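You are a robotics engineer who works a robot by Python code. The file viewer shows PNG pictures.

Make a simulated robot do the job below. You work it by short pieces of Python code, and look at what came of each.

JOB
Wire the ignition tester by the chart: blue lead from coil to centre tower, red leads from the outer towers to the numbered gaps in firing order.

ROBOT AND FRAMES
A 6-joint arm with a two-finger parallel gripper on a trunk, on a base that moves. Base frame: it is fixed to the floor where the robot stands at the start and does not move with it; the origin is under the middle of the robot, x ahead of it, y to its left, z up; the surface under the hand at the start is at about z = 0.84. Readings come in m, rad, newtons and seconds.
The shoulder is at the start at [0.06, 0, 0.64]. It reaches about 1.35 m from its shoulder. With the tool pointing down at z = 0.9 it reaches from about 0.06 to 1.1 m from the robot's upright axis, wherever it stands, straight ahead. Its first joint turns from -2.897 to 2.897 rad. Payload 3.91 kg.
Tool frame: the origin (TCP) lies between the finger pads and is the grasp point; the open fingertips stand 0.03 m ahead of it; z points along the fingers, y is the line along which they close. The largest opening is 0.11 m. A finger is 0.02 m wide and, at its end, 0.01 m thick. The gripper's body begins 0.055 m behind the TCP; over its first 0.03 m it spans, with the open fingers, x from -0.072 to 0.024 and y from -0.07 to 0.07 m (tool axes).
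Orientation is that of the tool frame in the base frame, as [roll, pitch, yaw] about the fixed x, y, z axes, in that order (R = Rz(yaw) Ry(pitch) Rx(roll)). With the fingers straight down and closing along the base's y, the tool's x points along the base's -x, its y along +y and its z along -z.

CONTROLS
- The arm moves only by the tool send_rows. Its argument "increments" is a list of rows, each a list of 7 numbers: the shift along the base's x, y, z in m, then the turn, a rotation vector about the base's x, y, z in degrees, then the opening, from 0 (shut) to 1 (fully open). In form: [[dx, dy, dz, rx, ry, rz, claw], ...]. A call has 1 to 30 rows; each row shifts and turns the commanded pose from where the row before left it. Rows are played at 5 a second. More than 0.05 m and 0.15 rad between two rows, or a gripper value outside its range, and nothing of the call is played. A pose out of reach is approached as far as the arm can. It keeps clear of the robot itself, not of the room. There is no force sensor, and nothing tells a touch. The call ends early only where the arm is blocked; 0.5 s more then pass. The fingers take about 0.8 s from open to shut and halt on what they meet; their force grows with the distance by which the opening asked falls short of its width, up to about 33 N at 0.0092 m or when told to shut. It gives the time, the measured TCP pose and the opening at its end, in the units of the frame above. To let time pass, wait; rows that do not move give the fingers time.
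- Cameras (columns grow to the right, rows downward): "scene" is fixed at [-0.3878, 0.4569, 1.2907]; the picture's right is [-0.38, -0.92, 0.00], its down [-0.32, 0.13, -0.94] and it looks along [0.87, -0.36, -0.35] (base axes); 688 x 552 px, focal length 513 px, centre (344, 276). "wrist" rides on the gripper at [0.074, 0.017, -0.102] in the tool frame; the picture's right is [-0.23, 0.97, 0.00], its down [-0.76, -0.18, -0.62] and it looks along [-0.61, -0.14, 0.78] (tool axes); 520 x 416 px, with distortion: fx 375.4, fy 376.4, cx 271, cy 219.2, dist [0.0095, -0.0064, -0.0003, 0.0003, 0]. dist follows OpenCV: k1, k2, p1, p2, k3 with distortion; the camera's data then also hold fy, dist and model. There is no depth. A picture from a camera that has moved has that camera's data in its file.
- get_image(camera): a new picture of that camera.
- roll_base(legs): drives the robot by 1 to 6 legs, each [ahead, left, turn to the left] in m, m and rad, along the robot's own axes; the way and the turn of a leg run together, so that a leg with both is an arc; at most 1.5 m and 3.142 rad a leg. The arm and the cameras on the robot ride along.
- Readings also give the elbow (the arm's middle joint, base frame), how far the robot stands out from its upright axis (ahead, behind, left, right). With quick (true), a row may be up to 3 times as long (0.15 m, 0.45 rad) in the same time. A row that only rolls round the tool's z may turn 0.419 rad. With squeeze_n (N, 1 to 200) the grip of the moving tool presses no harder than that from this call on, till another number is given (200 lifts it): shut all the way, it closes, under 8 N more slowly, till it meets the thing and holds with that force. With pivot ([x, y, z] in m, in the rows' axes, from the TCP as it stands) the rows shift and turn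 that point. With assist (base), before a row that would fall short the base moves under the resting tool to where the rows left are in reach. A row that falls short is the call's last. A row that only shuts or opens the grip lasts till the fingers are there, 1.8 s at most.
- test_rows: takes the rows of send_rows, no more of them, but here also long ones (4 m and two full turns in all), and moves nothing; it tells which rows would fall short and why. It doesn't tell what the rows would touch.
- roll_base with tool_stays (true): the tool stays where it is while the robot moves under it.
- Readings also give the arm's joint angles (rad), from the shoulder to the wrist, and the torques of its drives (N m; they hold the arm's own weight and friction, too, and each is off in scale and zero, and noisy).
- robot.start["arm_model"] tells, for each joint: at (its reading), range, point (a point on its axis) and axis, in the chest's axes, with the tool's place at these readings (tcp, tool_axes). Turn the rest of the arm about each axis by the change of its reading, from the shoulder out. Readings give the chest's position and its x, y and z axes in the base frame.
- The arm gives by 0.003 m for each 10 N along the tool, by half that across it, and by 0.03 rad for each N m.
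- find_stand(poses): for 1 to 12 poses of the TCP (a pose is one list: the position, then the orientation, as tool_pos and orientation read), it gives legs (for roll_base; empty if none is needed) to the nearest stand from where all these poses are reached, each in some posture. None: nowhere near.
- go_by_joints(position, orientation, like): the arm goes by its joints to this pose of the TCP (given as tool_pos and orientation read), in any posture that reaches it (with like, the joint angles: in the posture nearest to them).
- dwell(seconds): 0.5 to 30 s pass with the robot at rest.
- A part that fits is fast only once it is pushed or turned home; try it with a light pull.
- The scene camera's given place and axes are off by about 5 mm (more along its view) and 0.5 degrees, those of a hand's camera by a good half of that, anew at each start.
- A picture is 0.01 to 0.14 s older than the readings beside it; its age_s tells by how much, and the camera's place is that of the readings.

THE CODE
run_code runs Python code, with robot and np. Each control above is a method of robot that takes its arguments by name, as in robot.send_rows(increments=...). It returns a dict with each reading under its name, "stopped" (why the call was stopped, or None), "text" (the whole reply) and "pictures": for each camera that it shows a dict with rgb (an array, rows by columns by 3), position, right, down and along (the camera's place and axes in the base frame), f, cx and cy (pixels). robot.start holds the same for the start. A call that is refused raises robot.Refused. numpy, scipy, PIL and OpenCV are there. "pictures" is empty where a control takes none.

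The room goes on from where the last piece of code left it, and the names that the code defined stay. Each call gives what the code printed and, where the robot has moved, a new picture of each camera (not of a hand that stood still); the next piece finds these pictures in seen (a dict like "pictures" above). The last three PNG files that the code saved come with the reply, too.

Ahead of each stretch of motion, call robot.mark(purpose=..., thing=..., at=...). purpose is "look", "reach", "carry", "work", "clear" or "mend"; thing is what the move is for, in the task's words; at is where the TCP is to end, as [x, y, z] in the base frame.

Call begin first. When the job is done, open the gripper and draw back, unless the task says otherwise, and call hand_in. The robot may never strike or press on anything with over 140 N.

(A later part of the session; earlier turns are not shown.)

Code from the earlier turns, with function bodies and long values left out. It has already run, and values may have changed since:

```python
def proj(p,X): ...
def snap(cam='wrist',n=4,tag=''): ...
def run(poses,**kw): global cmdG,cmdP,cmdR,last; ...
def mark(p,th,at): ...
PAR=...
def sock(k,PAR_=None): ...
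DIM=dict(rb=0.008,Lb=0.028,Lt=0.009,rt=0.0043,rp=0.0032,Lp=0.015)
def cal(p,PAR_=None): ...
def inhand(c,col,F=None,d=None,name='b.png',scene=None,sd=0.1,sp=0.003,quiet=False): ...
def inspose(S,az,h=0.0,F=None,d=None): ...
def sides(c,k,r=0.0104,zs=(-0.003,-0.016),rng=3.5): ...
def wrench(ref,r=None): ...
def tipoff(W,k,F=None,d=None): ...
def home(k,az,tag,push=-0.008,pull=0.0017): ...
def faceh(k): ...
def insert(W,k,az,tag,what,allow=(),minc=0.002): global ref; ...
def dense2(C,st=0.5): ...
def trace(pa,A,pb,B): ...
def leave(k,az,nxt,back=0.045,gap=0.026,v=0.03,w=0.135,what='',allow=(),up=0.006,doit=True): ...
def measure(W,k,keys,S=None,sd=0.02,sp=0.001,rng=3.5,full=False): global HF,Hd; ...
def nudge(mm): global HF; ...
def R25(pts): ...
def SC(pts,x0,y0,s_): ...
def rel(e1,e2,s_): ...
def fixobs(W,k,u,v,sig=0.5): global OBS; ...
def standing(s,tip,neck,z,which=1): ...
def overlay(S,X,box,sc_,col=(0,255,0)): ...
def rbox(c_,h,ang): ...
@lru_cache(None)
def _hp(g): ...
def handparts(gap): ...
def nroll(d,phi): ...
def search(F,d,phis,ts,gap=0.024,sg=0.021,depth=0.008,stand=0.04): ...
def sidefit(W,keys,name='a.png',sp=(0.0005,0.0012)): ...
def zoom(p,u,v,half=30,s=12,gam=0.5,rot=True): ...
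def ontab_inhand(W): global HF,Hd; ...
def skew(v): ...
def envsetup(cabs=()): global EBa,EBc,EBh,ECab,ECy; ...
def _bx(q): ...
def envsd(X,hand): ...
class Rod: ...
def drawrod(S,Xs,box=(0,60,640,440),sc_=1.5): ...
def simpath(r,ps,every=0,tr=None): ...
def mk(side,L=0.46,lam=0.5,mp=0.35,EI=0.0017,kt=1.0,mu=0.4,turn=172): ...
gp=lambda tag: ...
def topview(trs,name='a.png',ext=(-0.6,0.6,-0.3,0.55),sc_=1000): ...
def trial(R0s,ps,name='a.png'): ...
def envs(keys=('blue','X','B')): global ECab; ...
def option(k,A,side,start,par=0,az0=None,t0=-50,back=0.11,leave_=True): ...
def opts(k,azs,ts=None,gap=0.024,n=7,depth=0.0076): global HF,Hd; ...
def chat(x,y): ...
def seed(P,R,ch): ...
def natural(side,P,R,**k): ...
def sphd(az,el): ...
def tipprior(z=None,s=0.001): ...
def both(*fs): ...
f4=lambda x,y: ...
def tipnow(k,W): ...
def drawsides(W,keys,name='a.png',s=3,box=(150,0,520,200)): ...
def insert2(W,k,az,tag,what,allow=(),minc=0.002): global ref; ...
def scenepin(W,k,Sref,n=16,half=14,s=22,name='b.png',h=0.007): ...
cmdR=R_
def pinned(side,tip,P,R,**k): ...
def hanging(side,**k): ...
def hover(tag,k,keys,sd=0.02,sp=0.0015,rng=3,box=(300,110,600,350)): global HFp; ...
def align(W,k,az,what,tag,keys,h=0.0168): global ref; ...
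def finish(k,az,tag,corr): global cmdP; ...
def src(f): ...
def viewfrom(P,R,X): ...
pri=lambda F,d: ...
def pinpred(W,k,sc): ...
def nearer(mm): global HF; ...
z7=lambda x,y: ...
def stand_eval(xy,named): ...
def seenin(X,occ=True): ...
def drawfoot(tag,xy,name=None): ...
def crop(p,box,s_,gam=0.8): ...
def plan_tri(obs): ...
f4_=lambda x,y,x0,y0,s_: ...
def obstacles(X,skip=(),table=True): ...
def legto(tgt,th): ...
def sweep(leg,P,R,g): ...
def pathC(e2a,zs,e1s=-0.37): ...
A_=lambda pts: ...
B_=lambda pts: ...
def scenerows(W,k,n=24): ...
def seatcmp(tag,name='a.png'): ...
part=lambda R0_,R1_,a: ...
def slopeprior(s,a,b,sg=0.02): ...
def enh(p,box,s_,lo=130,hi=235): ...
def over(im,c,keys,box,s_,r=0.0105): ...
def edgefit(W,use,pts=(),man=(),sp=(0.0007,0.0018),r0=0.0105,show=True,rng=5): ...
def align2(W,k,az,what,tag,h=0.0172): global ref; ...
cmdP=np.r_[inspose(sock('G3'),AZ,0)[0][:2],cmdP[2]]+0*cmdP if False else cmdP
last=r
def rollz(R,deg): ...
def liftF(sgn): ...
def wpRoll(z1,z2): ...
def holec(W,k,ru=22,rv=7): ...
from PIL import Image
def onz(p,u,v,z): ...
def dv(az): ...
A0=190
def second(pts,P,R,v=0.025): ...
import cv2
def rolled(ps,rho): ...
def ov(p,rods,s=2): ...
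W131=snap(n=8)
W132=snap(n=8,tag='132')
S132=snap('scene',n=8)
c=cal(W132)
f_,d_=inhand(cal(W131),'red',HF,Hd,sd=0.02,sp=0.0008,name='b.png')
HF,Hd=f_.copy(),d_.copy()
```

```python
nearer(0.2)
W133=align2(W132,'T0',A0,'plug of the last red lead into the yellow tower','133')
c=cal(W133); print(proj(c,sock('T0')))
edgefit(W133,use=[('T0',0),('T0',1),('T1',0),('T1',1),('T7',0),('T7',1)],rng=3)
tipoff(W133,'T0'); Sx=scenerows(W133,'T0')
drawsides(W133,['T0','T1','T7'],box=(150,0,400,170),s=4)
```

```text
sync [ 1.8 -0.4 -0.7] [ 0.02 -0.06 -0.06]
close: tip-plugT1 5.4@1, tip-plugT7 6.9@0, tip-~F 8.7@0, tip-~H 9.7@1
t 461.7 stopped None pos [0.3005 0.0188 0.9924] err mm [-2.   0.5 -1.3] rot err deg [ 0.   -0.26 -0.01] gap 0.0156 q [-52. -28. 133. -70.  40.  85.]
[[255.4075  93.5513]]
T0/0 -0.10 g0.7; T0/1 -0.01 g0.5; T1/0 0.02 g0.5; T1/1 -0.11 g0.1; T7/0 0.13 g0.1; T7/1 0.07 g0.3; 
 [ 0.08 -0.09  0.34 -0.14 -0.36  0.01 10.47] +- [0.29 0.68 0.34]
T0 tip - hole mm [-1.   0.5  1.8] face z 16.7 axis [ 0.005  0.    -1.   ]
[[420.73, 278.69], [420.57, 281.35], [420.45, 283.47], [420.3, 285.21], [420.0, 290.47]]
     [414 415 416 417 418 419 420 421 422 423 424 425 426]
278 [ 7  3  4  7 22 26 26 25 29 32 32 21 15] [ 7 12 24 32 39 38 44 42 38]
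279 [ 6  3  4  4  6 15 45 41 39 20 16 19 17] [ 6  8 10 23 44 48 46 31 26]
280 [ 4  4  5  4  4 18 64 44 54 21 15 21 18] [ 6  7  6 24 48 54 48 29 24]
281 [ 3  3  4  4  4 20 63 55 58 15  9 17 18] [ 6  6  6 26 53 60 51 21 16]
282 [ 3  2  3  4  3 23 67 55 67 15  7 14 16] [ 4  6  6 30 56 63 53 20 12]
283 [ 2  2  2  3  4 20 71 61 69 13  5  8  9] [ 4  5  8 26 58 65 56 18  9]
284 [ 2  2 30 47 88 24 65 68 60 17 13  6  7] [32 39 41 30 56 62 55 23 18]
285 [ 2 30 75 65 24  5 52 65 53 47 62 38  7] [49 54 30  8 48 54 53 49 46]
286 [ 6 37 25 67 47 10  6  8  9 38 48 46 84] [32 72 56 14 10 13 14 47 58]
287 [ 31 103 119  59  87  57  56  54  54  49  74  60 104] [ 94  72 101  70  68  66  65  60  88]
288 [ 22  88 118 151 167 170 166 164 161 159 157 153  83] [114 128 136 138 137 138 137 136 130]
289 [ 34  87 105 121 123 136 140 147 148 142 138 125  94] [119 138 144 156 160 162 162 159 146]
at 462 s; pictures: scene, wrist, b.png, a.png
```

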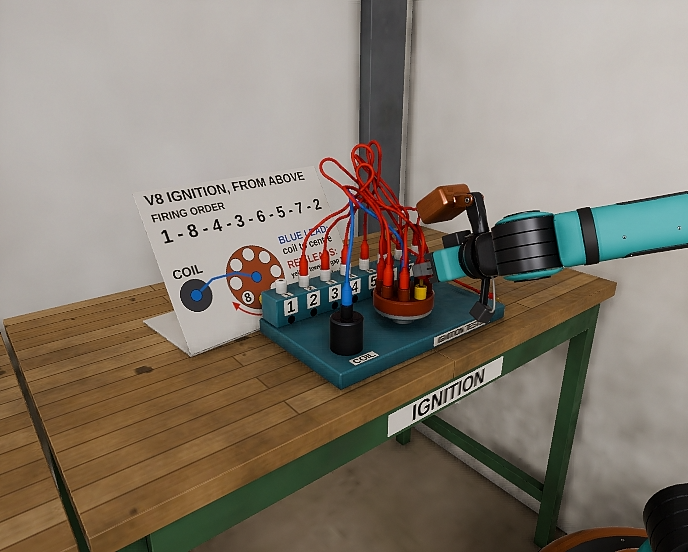

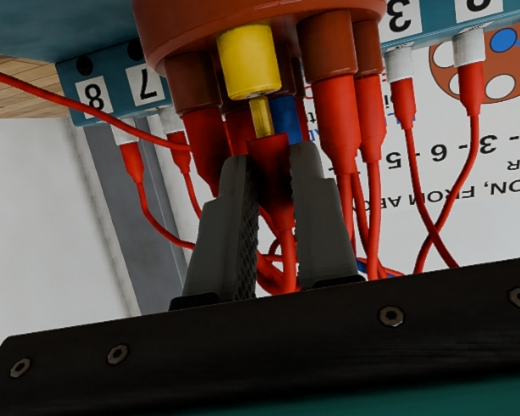

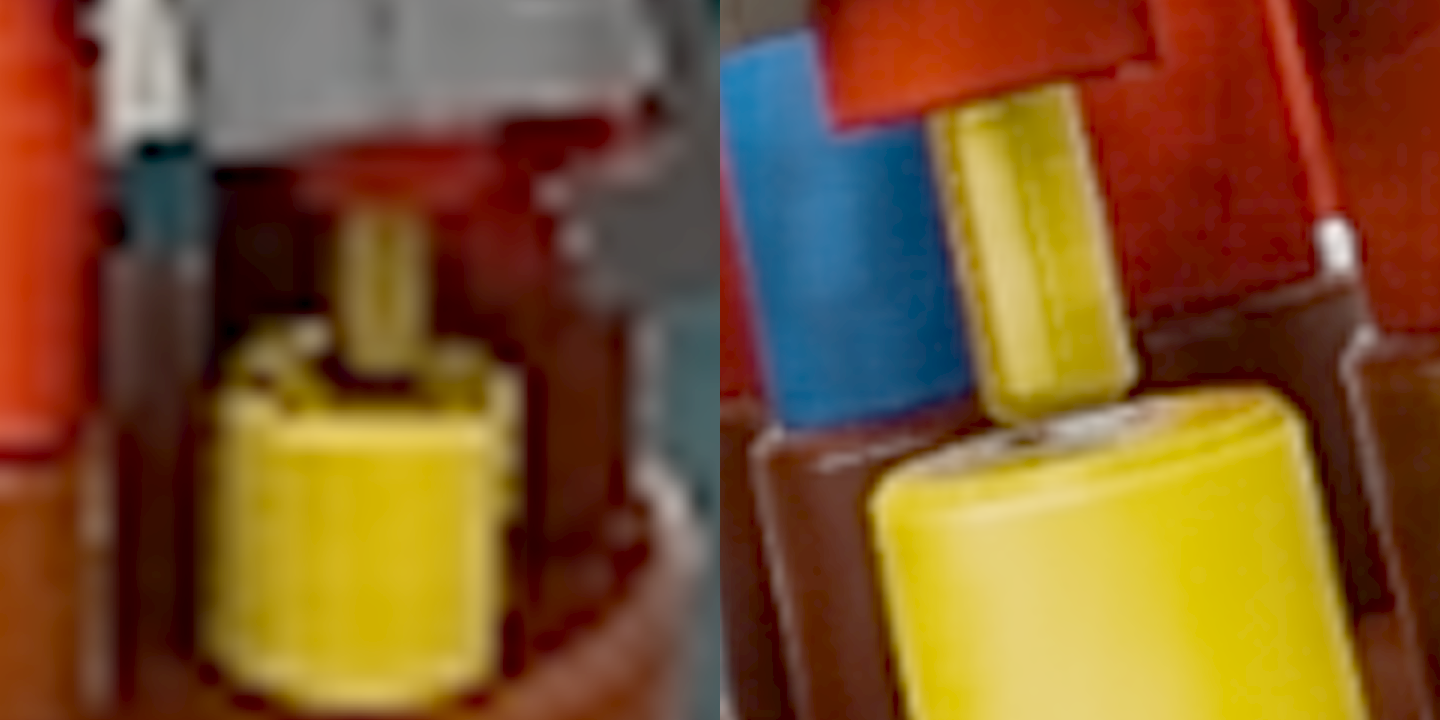

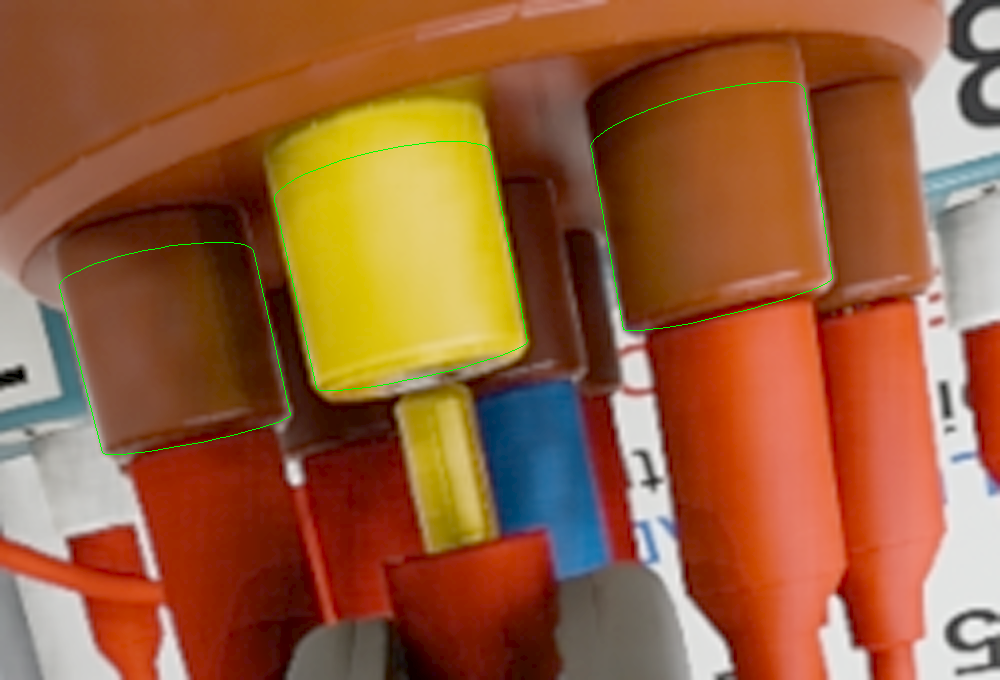

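```python
nearer(0.3); tipoff(W133,'T0')
P1=cmdP+np.array([1.3,-0.45,0])/1000
r=run([(P1,cmdR,0),(P1,cmdR,0)]); ref=last
W134=snap(n=8,tag='134')
edgefit(W134,use=[('T0',0),('T0',1),('T1',0),('T1',1),('T7',0),('T7',1)],rng=3)
tipoff(W134,'T0'); Sx=scenerows(W134,'T0')
```

```text
T0 tip - hole mm [-1.3  0.5  1.8] face z 16.7 axis [ 0.005  0.    -1.   ]
t 462.7 stopped None pos [0.3027 0.0198 0.9934] err mm [-1.1  2.  -0.3] rot err deg [ 0.   -0.26  0.05] gap 0.0156 q [-52. -28. 133. -70.  39.  85.]
T0/0 0.17 g0.1; T1/0 -0.06 g0.3; T1/1 -0.08 g0.1; T7/1 0.05 g0.6; 
 [-0.01 -0.24  4.81 -0.03  0.71  0.26 10.52] +- [0.32 0.71 0.4 ]
T0 tip - hole mm [4.6 1.8 2.7] face z 17.6 axis [ 0.006  0.    -1.   ]
[[418.48, 277.26], [418.33, 279.91], [418.21, 282.03], [420.3, 285.21], [420.0, 290.47]]
     [414 415 416 417 418 419 420 421 422 423 424 425 426]
276 [48 42 31 26 18 22 25 26 24 25 24 26 15] [11 16 22 26 30 34 36 38 37]
277 [ 7  2  6 29 22 25 29 29 27 30 32 29 16] [10 20 28 35 41 44 43 42 39]
278 [ 7  3  4  8 12 20 27 30 30 25 23 18 15] [ 6 12 20 30 40 44 44 40 36]
279 [ 6  3  3  4  5 27 69 50 49 28 15 16 20] [ 5  6  8 36 48 54 48 38 24]
280 [ 4  4  3  4  3 29 49 49 48 17 14 16 21] [ 4  6  6 36 53 57 48 25 22]
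281 [ 2  4  3  4  3 41 67 64 52  7  9 20 23] [ 5  6  6 40 58 61 49 12 15]
282 [ 2  2  2  3  3 41 66 66 63  6  6  8  9] [ 4  4  6 45 62 65 51 10 10]
283 [ 2  2  2  3  7 35 72 66 63  5  5  7 10] [ 4  4 10 43 64 66 52  9  9]
284 [ 2  2 36 55 86 36 88 64 72 13 14  6  7] [36 44 48 44 60 58 49 18 20]
285 [ 3 44 88 70 25 34 44 27 25 55 66 39  7] [58 64 32 42 50 34 31 46 46]
286 [ 5 42 42 72 49 12  6  4 11 41 49 49 86] [52 86 60 17 10  6 16 50 59]
287 [ 30 125 188 104  90  73  78  49  44  40  78  58 103] [110 117 107  87  92  60  54  50  93]
288 [ 21  83 110 142 159 169 171 167 167 165 163 156  83] [122 136 141 141 140 140 138 138 132]
289 [ 33  85 102 120 123 138 140 148 150 145 140 127  93] [121 140 145 158 162 164 164 160 148]
at 463 s; pictures: scene, wrist, b.png
```

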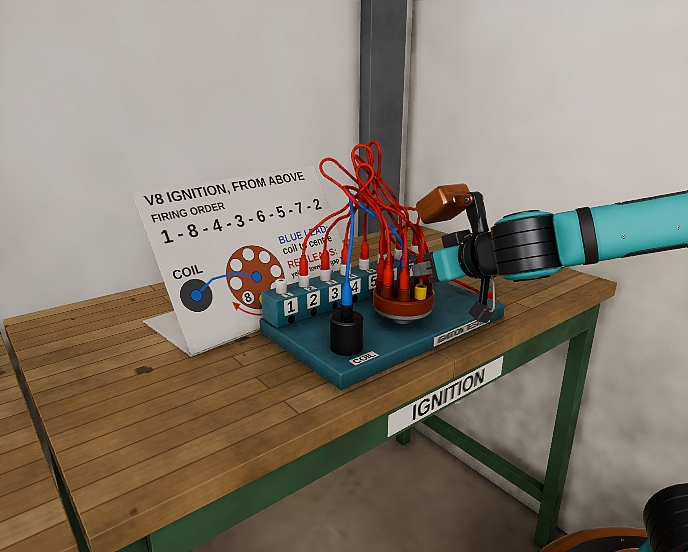

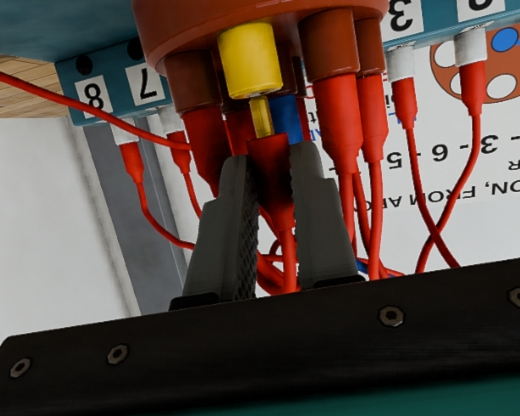

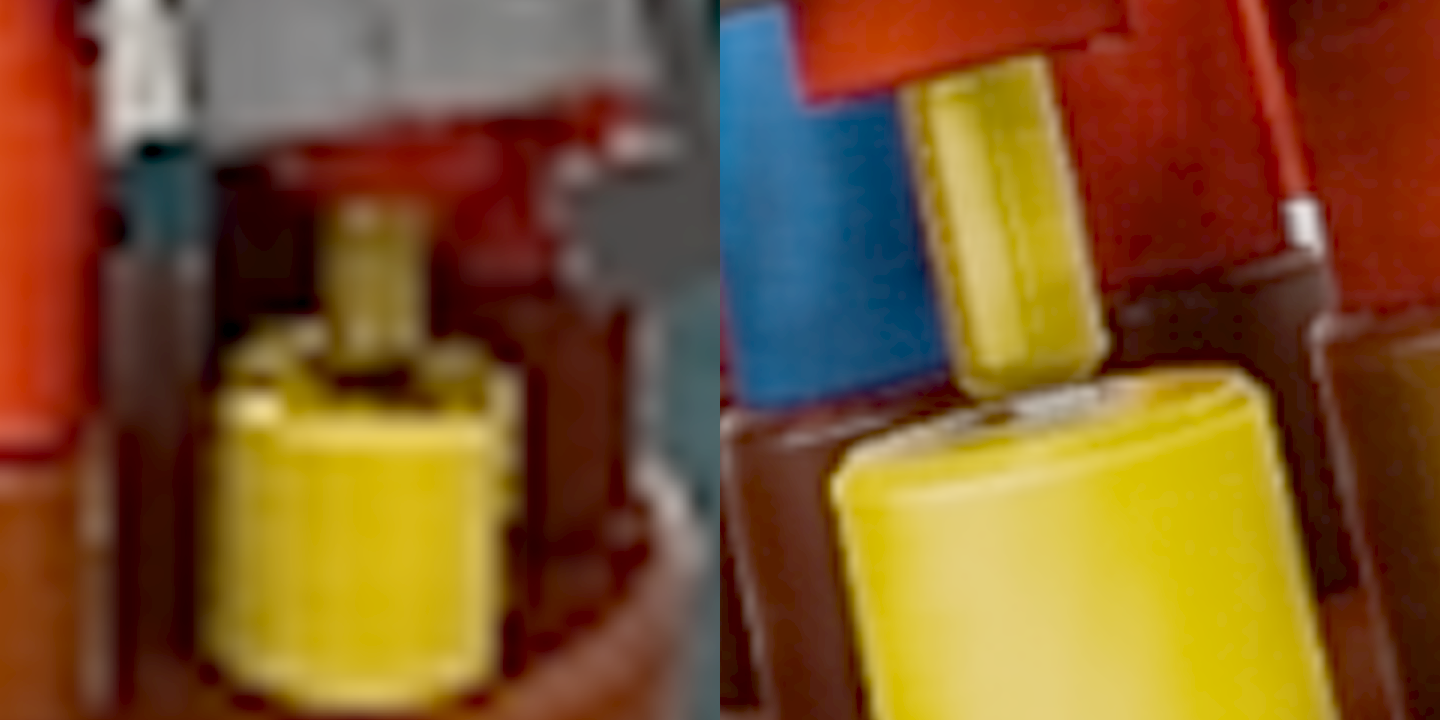

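```python
PAR['c_134']=np.zeros(6)
edgefit(W134,use=[('T0',0),('T0',1),('T1',0),('T1',1),('T7',1)],rng=7)
tipoff(W134,'T0'); print(proj(cal(W134),sock('T0')))
drawsides(W134,['T0','T1','T7'],box=(150,0,400,170),s=4)
g1=np.sqrt(W133['rgb'].astype(np.float32).mean(2)); g2=np.sqrt(W134['rgb'].astype(np.float32).mean(2))
m=np.zeros(g1.shape,np.uint8); m[15:90,205:295]=1
print(cv2.findTransformECC(g1,g2,np.eye(2,3,dtype=np.float32),cv2.MOTION_AFFINE,(3,200,1e-7),m,3)[1]@np.array([[255,255,0],[93,60,0],[1,1,0]]))
```

```text
T0/0 -0.06 g0.7; T0/1 -0.03 g0.5; T1/0 0.03 g0.4; T1/1 -0.08 g0.1; T7/1 0.04 g0.2; 
 [-1.24  0.04  0.65 -0.29 -0.94 -0.35 10.46] +- [0.33 0.69 0.36]
T0 tip - hole mm [0.6 0.2 1.8] face z 16.7 axis [ 0.006  0.    -1.   ]
[[256.2245  92.8944]]
[[256.0083 256.0361   0.    ]
 [ 92.1513  58.7786   0.    ]]
at 463 s; pictures: a.png
```

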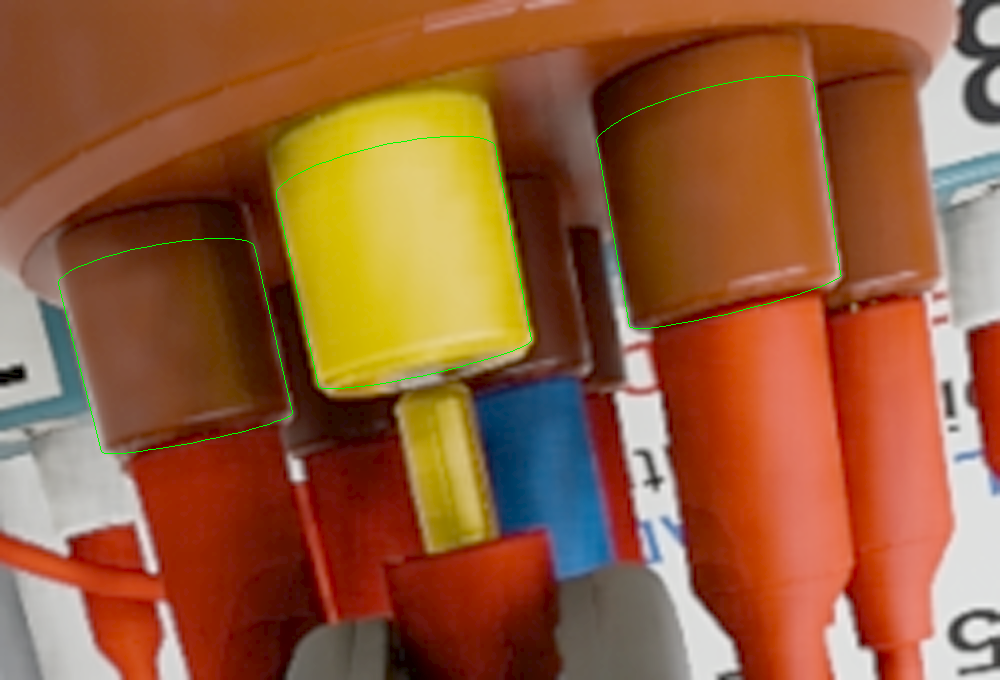

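```python
W135=finish('T0',A0,'135',[-0.15,-0.1])
seatcmp('135')
Image.fromarray(np.array(crop(W135,(150,60,420,200),4,0.55))).save('/tmp/b.png')
```

```text
t 464.3 stopped None pos [0.3016 0.0179 0.9884] err mm [-2.   0.2  4.2] rot err deg [ 0.32 -1.19  0.14] gap 0.0156 q [-52. -28. 134. -72.  39.  87.]
force [ 4.7  4.9 17.7] face mm 12.4
T0 tip - hole mm [ 0.   0.2 -1.5] face z 13.4 axis [ 0.021  0.005 -1.   ]
NOT IN
Traceback (most recent call last):
  File "code318", line 2, in <module>
    seatcmp('135')
    ~~~~~~~^^^^^^^
  File "code241", line 3, in seatcmp
    Wp,Wq=gp(tag+'p'),gp(tag)
          ~~^^^^^^^^^
  File "code110", line 2, in <lambda>
    gp=lambda tag:[p for p in PICS if p['tag']==tag][0]
                  ~~~~~~~~~~~~~~~~~~~~~~~~~~~~~~~~~~^^^
IndexError: list index out of range
at 464 s; pictures: scene, wrist, a.png
```

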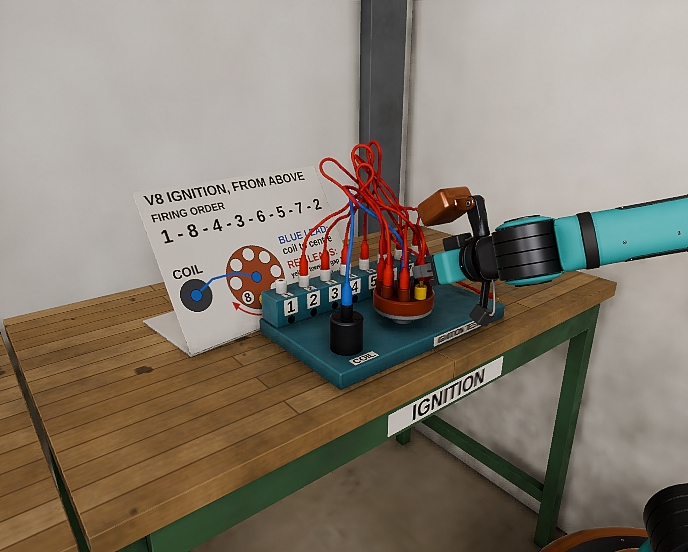

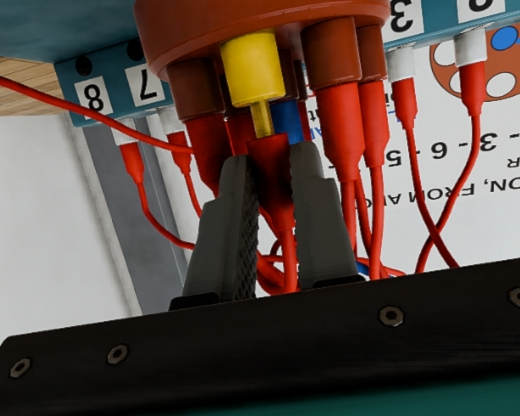

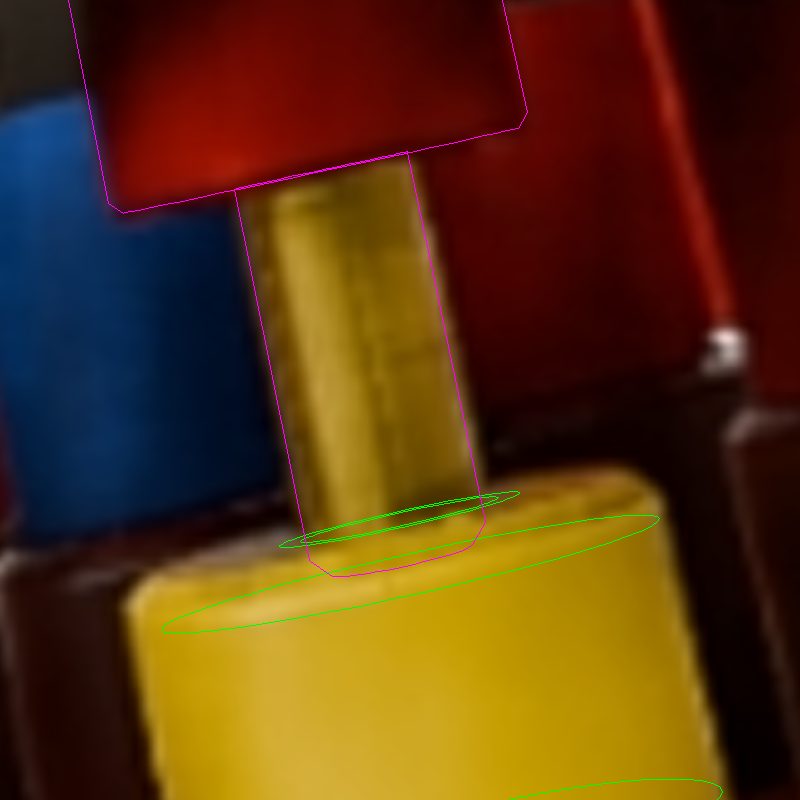

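```python
Wx=W135; print(Wx['tag'])
edgefit(Wx,use=[('T0',0),('T0',1),('T1',0),('T1',1),('T7',1)],rng=7)
tipoff(Wx,'T0'); Sx=scenerows(Wx,'T0')
drawsides(Wx,['T0','T1','T7'],box=(150,0,400,170),s=4)
print(DIM)
for W_ in (W132,W133,W134,Wx):
    c=cal(W_); 
    w=[sides(c,k,r=0.0105,rng=2.5) for k in('T0','T1','T7')]
    print(W_['tag'],[[None if x is None else x[0].round(2) for x in s_] for s_ in w])
```

```text
135x
T0/0 -0.09 g0.7; T0/1 -0.00 g0.5; T1/0 0.04 g0.5; T1/1 -0.01 g0.4; T7/1 -0.03 g0.4; 
 [-0.38  0.08  0.01 -0.24 -1.17 -0.32 10.46] +- [0.31 0.67 0.29]
T0 tip - hole mm [ 0.1 -0.3 -1.5] face z 13.4 axis [ 0.021  0.005 -1.   ]
[[420.82, 280.21], [420.63, 282.84], [420.48, 284.95], [420.3, 285.21], [420.0, 290.47]]
     [414 415 416 417 418 419 420 421 422 423 424 425 426]
279 [ 0  1  2  9 23 22 23 25 27 29 22 17 16] [ 3 14 22 30 36 39 40 38 32]
280 [ 0  1  2  3  7 19 30 19 21 40 18 13 15] [ 4  6 11 28 41 30 32 38 28]
281 [ 1  2  2  2  3 30 82 70 70 14  8 14 17] [ 3  4  5 36 55 60 52 21 14]
282 [ 1  2  2  2  2 27 84 53 71 18  5  7  8] [ 3  4  4 34 63 64 58 24  8]
283 [ 2  2  2  2  4 21 87 71 74 18  4  5  7] [ 2  3  6 27 67 72 60 24  7]
284 [ 2  2 28 46 83 26 81 71 68 22 13  5  5] [31 38 42 34 64 69 61 28 18]
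285 [ 2 44 72 59 20 24 55 44 53 50 73 55  5] [50 54 26 30 59 54 62 58 54]
286 [ 5 45 42 62 41 10 50 35 32 43 70 72 57] [51 73 50 16 60 44 40 52 75]
287 [ 29  99 119  67  82  57  56  83  79  53  86  67  79] [ 94  80  97  69  68  98  94  65 102]
288 [ 21  83 112 143 159 171 168 158 157 158 159 138  74] [110 126 133 138 140 142 141 139 130]
289 [ 32  82  99 117 120 133 137 144 145 138 136 117  86] [115 134 142 154 158 162 160 156 144]
{'rb': 0.0084405, 'Lb': 0.0260166, 'Lt': 0.006951, 'rt': 0.004468499999999999, 'rp': 0.0034755, 'Lp': 0.014894999999999999}
132 [[array([277.31,  46.39]), array([222.65,  58.63])], [array([356.86,  30.45]), array([302.41,  44.9 ])], [None, array([168.08,  80.57])]]
133 [[array([276.57,  61.42]), array([223.09,  73.26])], [array([354.4 ,  45.57]), array([301.33,  59.98])], [array([220.01,  91.99]), array([168.82,  90.05])]]
134 [[array([277.87,  60.42]), array([223.81,  72.41])], [array([356.52,  44.41]), array([302.63,  58.23])], [None, array([168.92,  89.44])]]
135x [[array([280.61,  69.34]), array([226.92,  81.49])], [array([358.63,  52.8 ]), array([304.87,  66.41])], [array([222.02,  93.58]), array([172.4 ,  98.54])]]
at 464 s; pictures: b.png, a.png
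```

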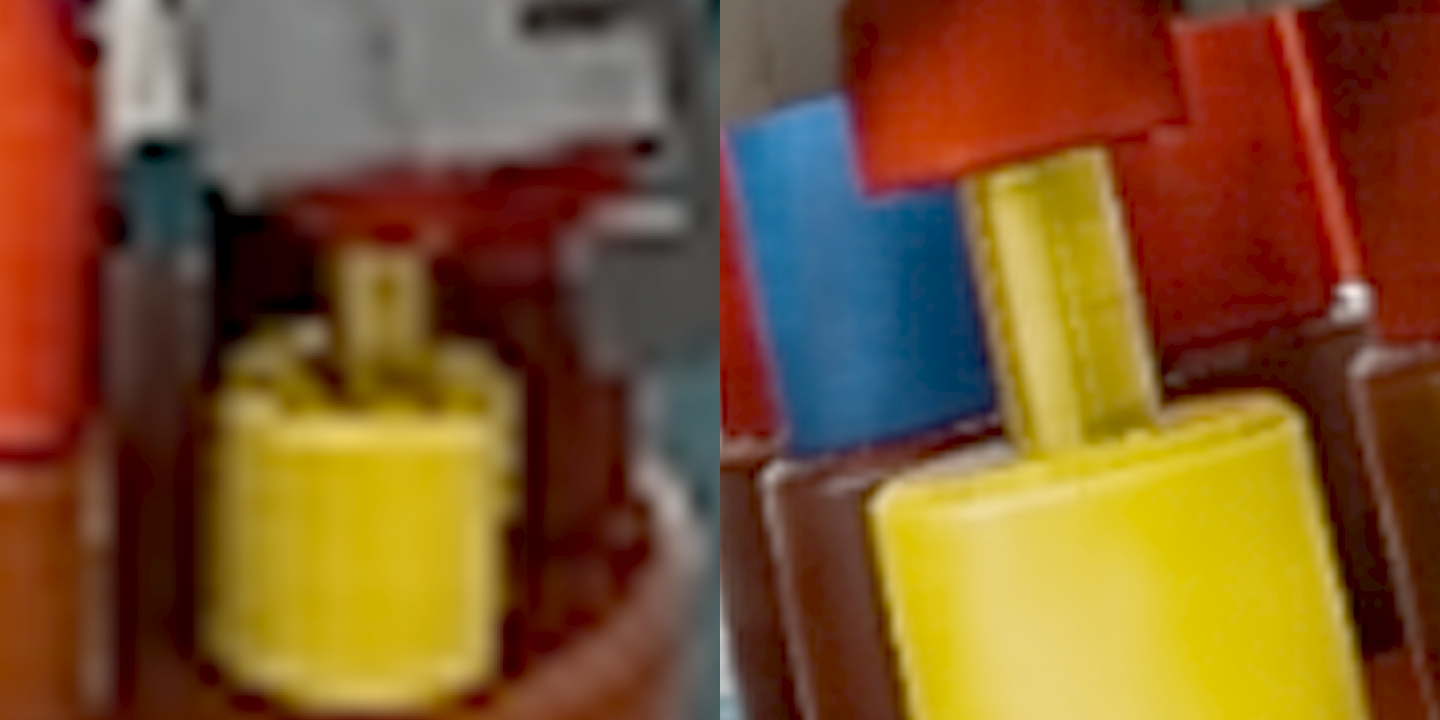

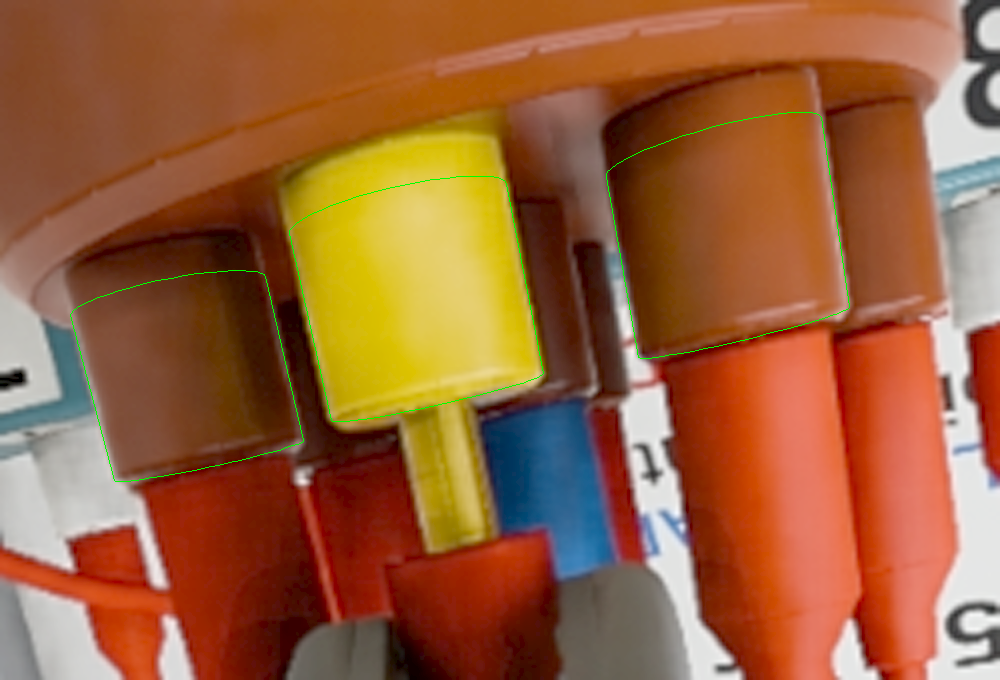

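```python
mark('mend','plug of the last red lead into the yellow tower',inspose(sock('T0'),A0,0)[0])
P1=cmdP+np.array([0.6,0.3,1.3])/1000; P2=cmdP+np.array([1.8,0.9,1.3])/1000
r=run([(P1,cmdR,0),(P2,cmdR,0),(P2,cmdR,0)]); print('force',wrench(ref),'face %.1f'%(faceh('T0')*1000))
W136=snap(n=8,tag='136x')
edgefit(W136,use=[('T0',0),('T0',1),('T1',0),('T1',1),('T7',1)],rng=7)
tipoff(W136,'T0'); Sx=scenerows(W136,'T0')
```

```text
t 464.9 stopped None pos [0.3017 0.0186 0.9852] err mm [-3.7 -0.  -0.3] rot err deg [-0.08 -0.21 -0.17] gap 0.0156 q [-52. -27. 134. -70.  39.  86.]
force [-0.7 -0.8  0.4] face 8.8
T0/0 -0.10 g0.7; T0/1 0.03 g0.5; T1/0 0.05 g0.5; T1/1 -0.03 g0.4; T7/1 -0.04 g0.5; 
 [-0.31 -0.06  0.65 -0.34 -1.44 -0.32 10.47] +- [0.32 0.68 0.3 ]
T0 tip - hole mm [ 0.3  0.1 -6. ] face z 8.9 axis [ 0.003 -0.001 -1.   ]
[[420.34, 282.56], [420.19, 285.2], [420.07, 287.31], [420.3, 285.21], [420.0, 290.47]]
     [414 415 416 417 418 419 420 421 422 423 424 425 426]
282 [ 2  2  4 10 18 23 26 27 29 28 17  4  2] [ 6 16 28 34 38 40 38 30 21]
283 [ 2  2  2  4  6 24 57 46 18  6  4  2  2] [ 4  6 10 33 44 43 26 10  7]
284 [ 2  2 20 33 56 23 61 39 33  4  8  2  2] [23 30 33 29 43 41 33  8 12]
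285 [ 2 30 56 42 18 18 48 28 23 35 44 33  3] [36 40 24 24 43 34 29 35 34]
286 [ 3 13 43 52 30  7 35 15 22 29 43 38 60] [48 53 37 11 43 20 28 36 52]
287 [32 67  8 30 75 40 55 50 45 40 71 14 70] [14 38 87 50 67 60 56 50 85]
288 [ 23  90 123 152 162 175 176 174 170 171 172 130  74] [ 94 113 126 132 134 136 134 132 120]
289 [ 32  81  95 112 114 127 130 134 136 128 124  99  88] [108 128 135 150 153 156 156 150 134]
at 465 s; pictures: scene, wrist, b.png
```

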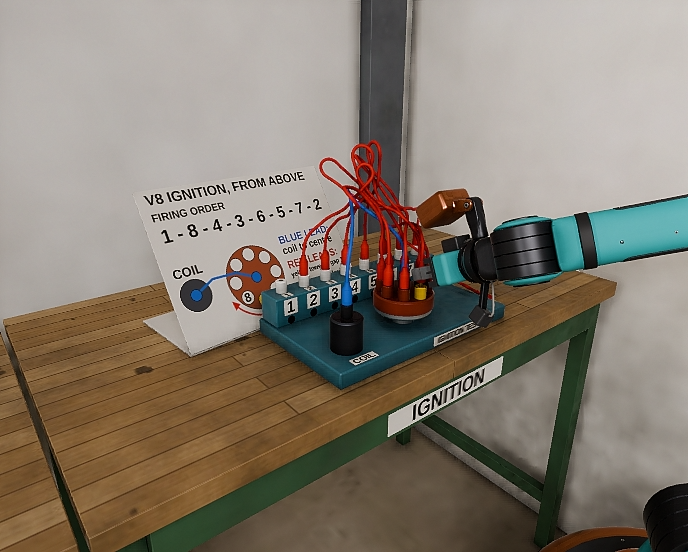

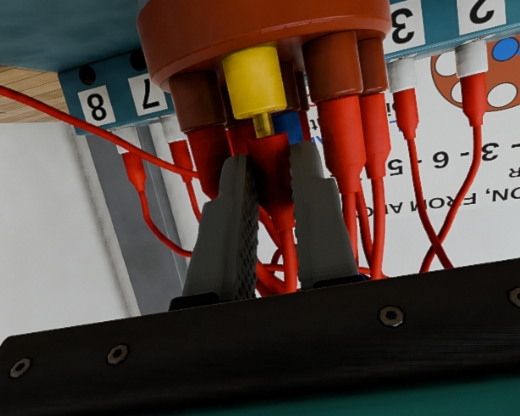

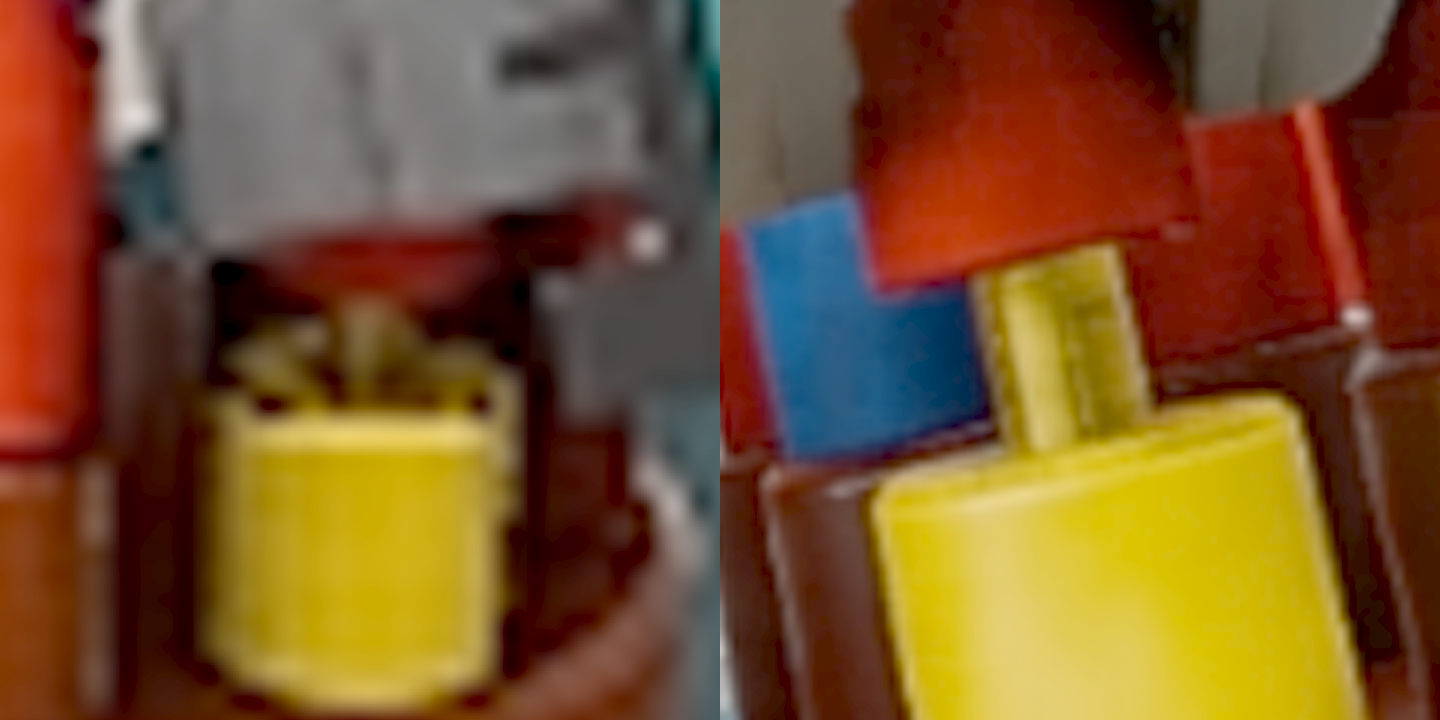

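```python
mark('work','plug of the last red lead into the yellow tower',inspose(sock('T0'),A0,0)[0])
cmdP=np.r_[inspose(sock('T0'),A0,0)[0][:2]+[0.0004,0.0003],cmdP[2]]
print(cmdP-inspose(sock('T0'),A0,0)[0])
W137=home('T0',A0,'137')
seatcmp('137')
Image.fromarray(np.array(crop(W137,(150,60,420,200),4,0.55))).save('/tmp/b.png')
```

```text
[0.0004 0.0003 0.009 ]
t 466.4 stopped None pos [0.3021 0.0188 0.9771] err mm [-0.7  0.5  9.1] rot err deg [ 0.3  -1.25 -0.03] gap 0.0156 q [-52. -27. 136. -74.  39.  89.]
force [ 5.   3.5 24.1]
T0 tip - hole mm [  0.6   0.5 -14.5] face z 0.4 axis [ 0.021  0.006 -1.   ]
t 467.4 stopped None pos [0.3034 0.0179 0.9765] err mm [ 0.6 -0.4 -2.2] rot err deg [-0.05  0.02 -0.18] gap 0.0156 q [-52. -27. 135. -71.  39.  87.]
force [-2.5  1.8 -4.8]
T0 tip - hole mm [ -0.3   0.1 -14.3] face z 0.6 axis [-0.    -0.001 -1.   ]
tower [-0.0055 -0.0429]
fingers [-0.0117  0.8828]
[[191 188 186 190 194 178 160 156 117  84  94 107 110 112 111 110 109 106 104 101]
 [151 149 147 152 157 140 122 115  68  17   9  10   9  10   9   8   8   8   7   7]
 [  1   1   3  10  16   7   2  16   7   0   0   0   0   1   0   0   0   0   0   0]]
[[193 192 196 204 182 140 131 102  70  80 102 110 112 112 110 108 106 104 103 100]
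 [155 154 158 167 146 106  98  63  17   6  11  10   9   9   8   7   8   7   7   7]
 [  3   8  21  37  23   0   9   6   0   0   2   2   1   0   0   0   0   0   0   0]]
at 467 s; pictures: scene, wrist, b.png, a.png, b.png
```

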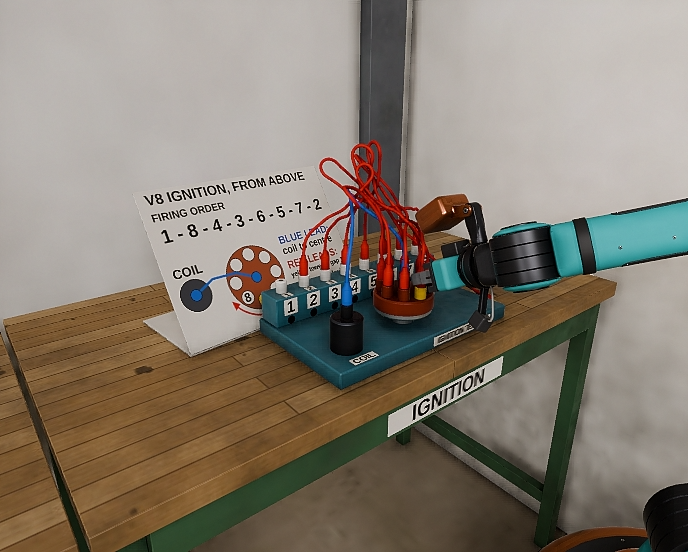

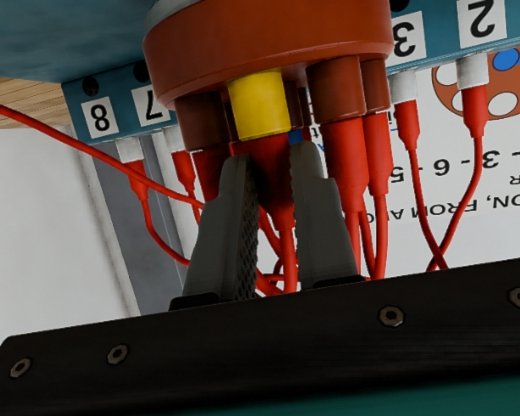

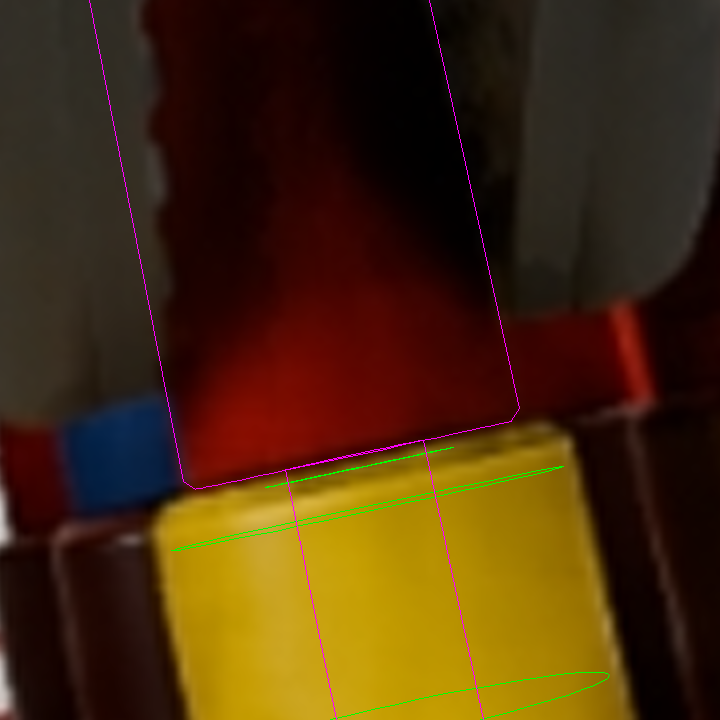

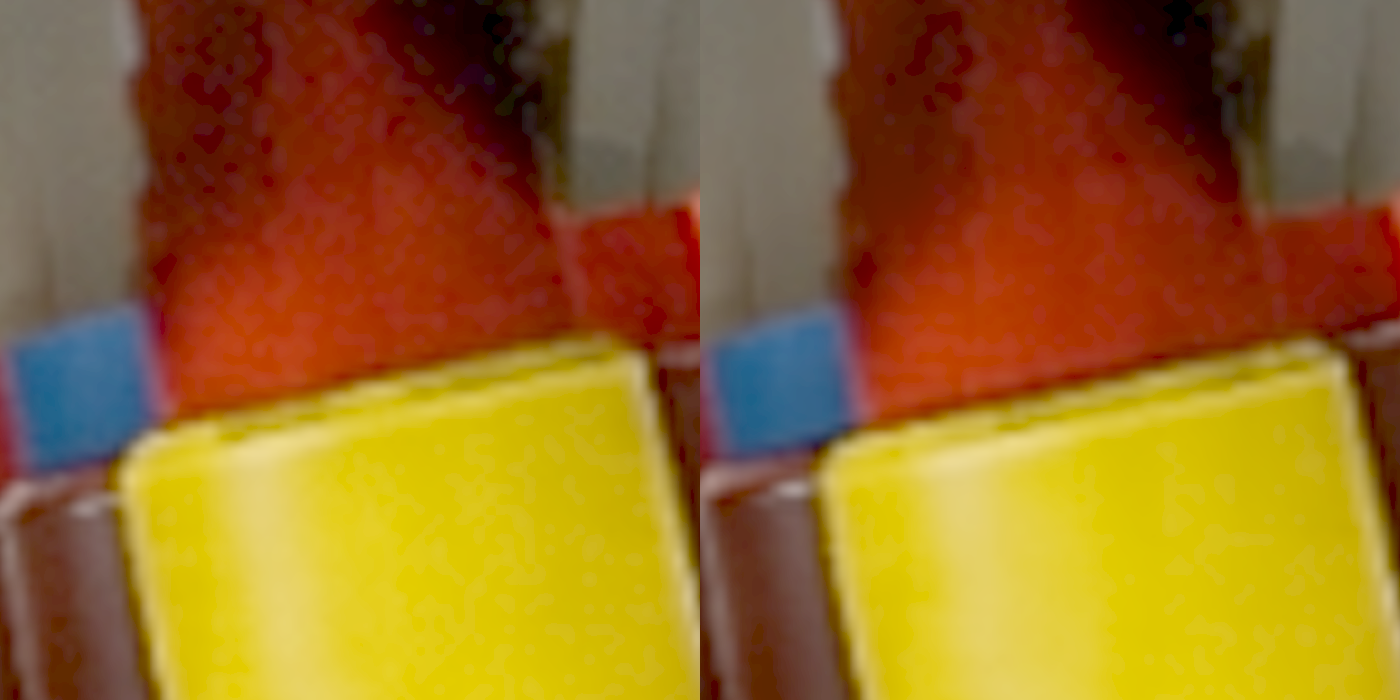

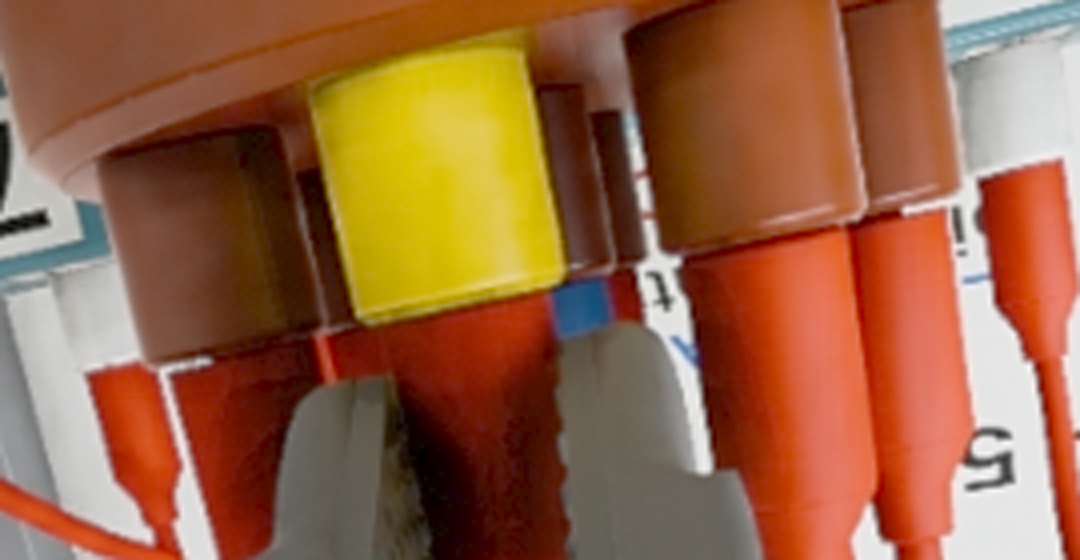

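```python
Wq=snap(n=16,tag='137b'); c=cal(Wq)
print(c['position'],[ (k,round(np.linalg.norm(sock(k)-c['position']),3),proj(c,sock(k))[0].round(1)) for k in ['T0','T1','T2','T3','T4','T5','T6','T7','C']])
ims=[]
for k in ['T7','T0','T1','T2']:
    u,v=proj(c,sock(k))[0]; ims.append(zoom(Wq,u,v,half=30,s=8,gam=0.55))
Image.fromarray(np.vstack([np.hstack(ims[:2]),np.hstack(ims[2:])])).save('/tmp/a.png')
print(Wq['rgb'][106:119,378:386].astype(int).sum(2))
print(Wq['rgb'][144:157,192:204].astype(int).sum(2))
```

```text
[0.1741 0.0138 0.9509] [('T0', np.float64(0.152), array([265. , 135.1])), ('T1', np.float64(0.16), array([339.6, 119. ])), ('T2', np.float64(0.189), array([367.3, 113.1])), ('T3', np.float64(0.218), array([343.1, 118.3])), ('T4', np.float64(0.232), array([295.2, 128.6])), ('T5', np.float64(0.227), array([244.4, 139.5])), ('T6', np.float64(0.203), array([207.9, 147.3])), ('T7', np.float64(0.172), array([208.9, 147.1])), ('C', np.float64(0.192), array([283.2, 131.2]))]
[[191 203 218 252 292 281 236 199]
 [254 296 322 301 278 237 201 177]
 [306 264 226 198 188 182 193 196]
 [221 187 175 182 204 244 304 340]
 [201 229 293 341 384 451 574 609]
 [415 476 556 608 628 593 542 457]
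 [603 569 485 367 351 330 295 236]
 [279 278 249 202 207 219 221 211]
 [191 217 240 246 244 241 238 229]
 [242 248 251 250 248 242 242 232]
 [246 252 251 251 249 245 250 239]
 [244 250 251 251 251 248 253 242]
 [247 254 254 253 252 249 253 245]]
[[117 117 113 113 111 104  99  94  87  81  77  71]
 [118 117 114 113 111 106 101  98  89  82  74  67]
 [119 117 117 114 110 103  98  96  79  69  61  51]
 [119 113 107  97  90  81  72  63  39  30  28  30]
 [ 95  85  76  58  48  38  34  50  41  39  31  30]
 [ 58  63  65  65  76  93 106 195 204 196 128  40]
 [144 171 187 241 239 261 290 461 430 409 265  84]
 [396 421 444 495 393 311 295 295 169 147 107  56]
 [532 362 273 261 183 120 115 111  61  59  66  71]
 [236 134  97  94  80  70  73  74  74  77  77  75]
 [184  72  80  81  84  86  83  79  78  78  79  75]
 [303 123  89  89  90  89  86  84  81  80  79  77]
 [355 145  89  91  92  91  90  89  84  84  84  79]]
at 467 s; pictures: a.png
```

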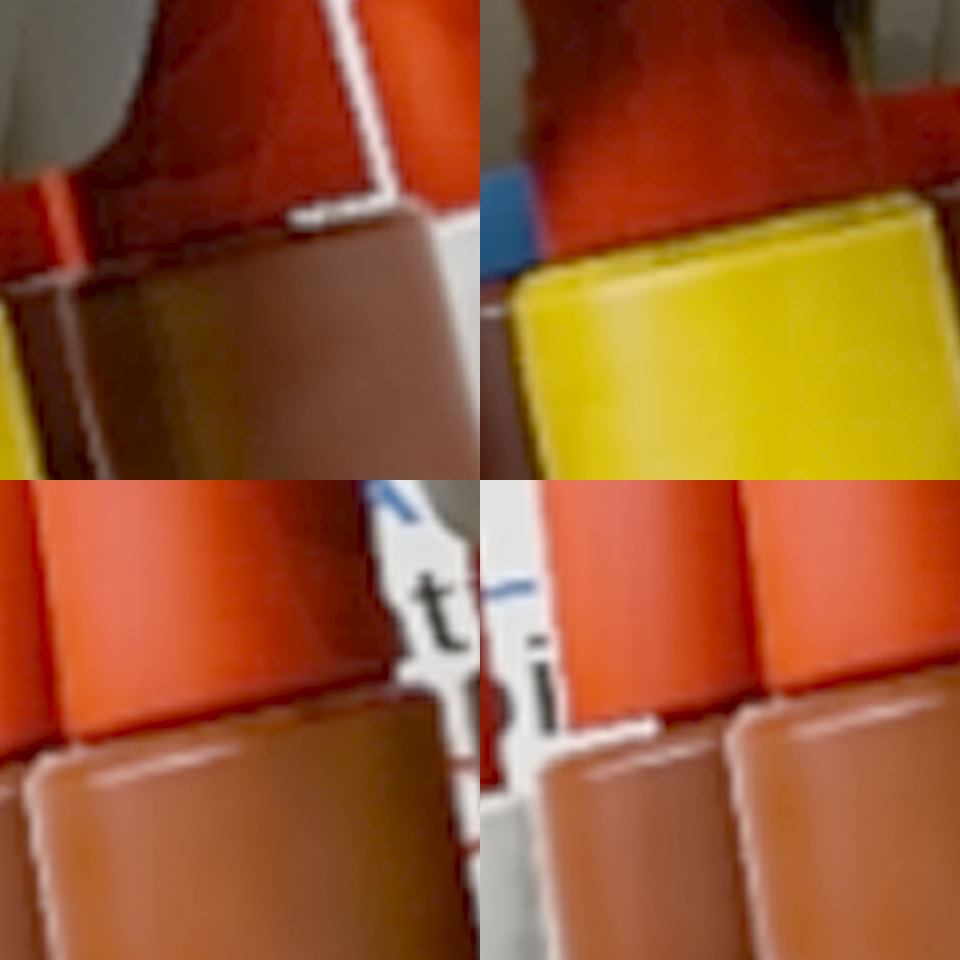

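```python
S137=snap('scene',n=16,tag='137s')
Image.fromarray(np.array(crop(S137,(455,270,525,325),14,0.8))).save('/tmp/a.png')
Image.fromarray(np.array(crop(S132,(455,270,525,325),14,0.8))).save('/tmp/b.png')
Image.fromarray(np.array(crop(S137,(350,170,470,290),9,0.8))).save('/tmp/c.png')
```

```text
at 467 s; pictures: a.png, b.png, c.png
```

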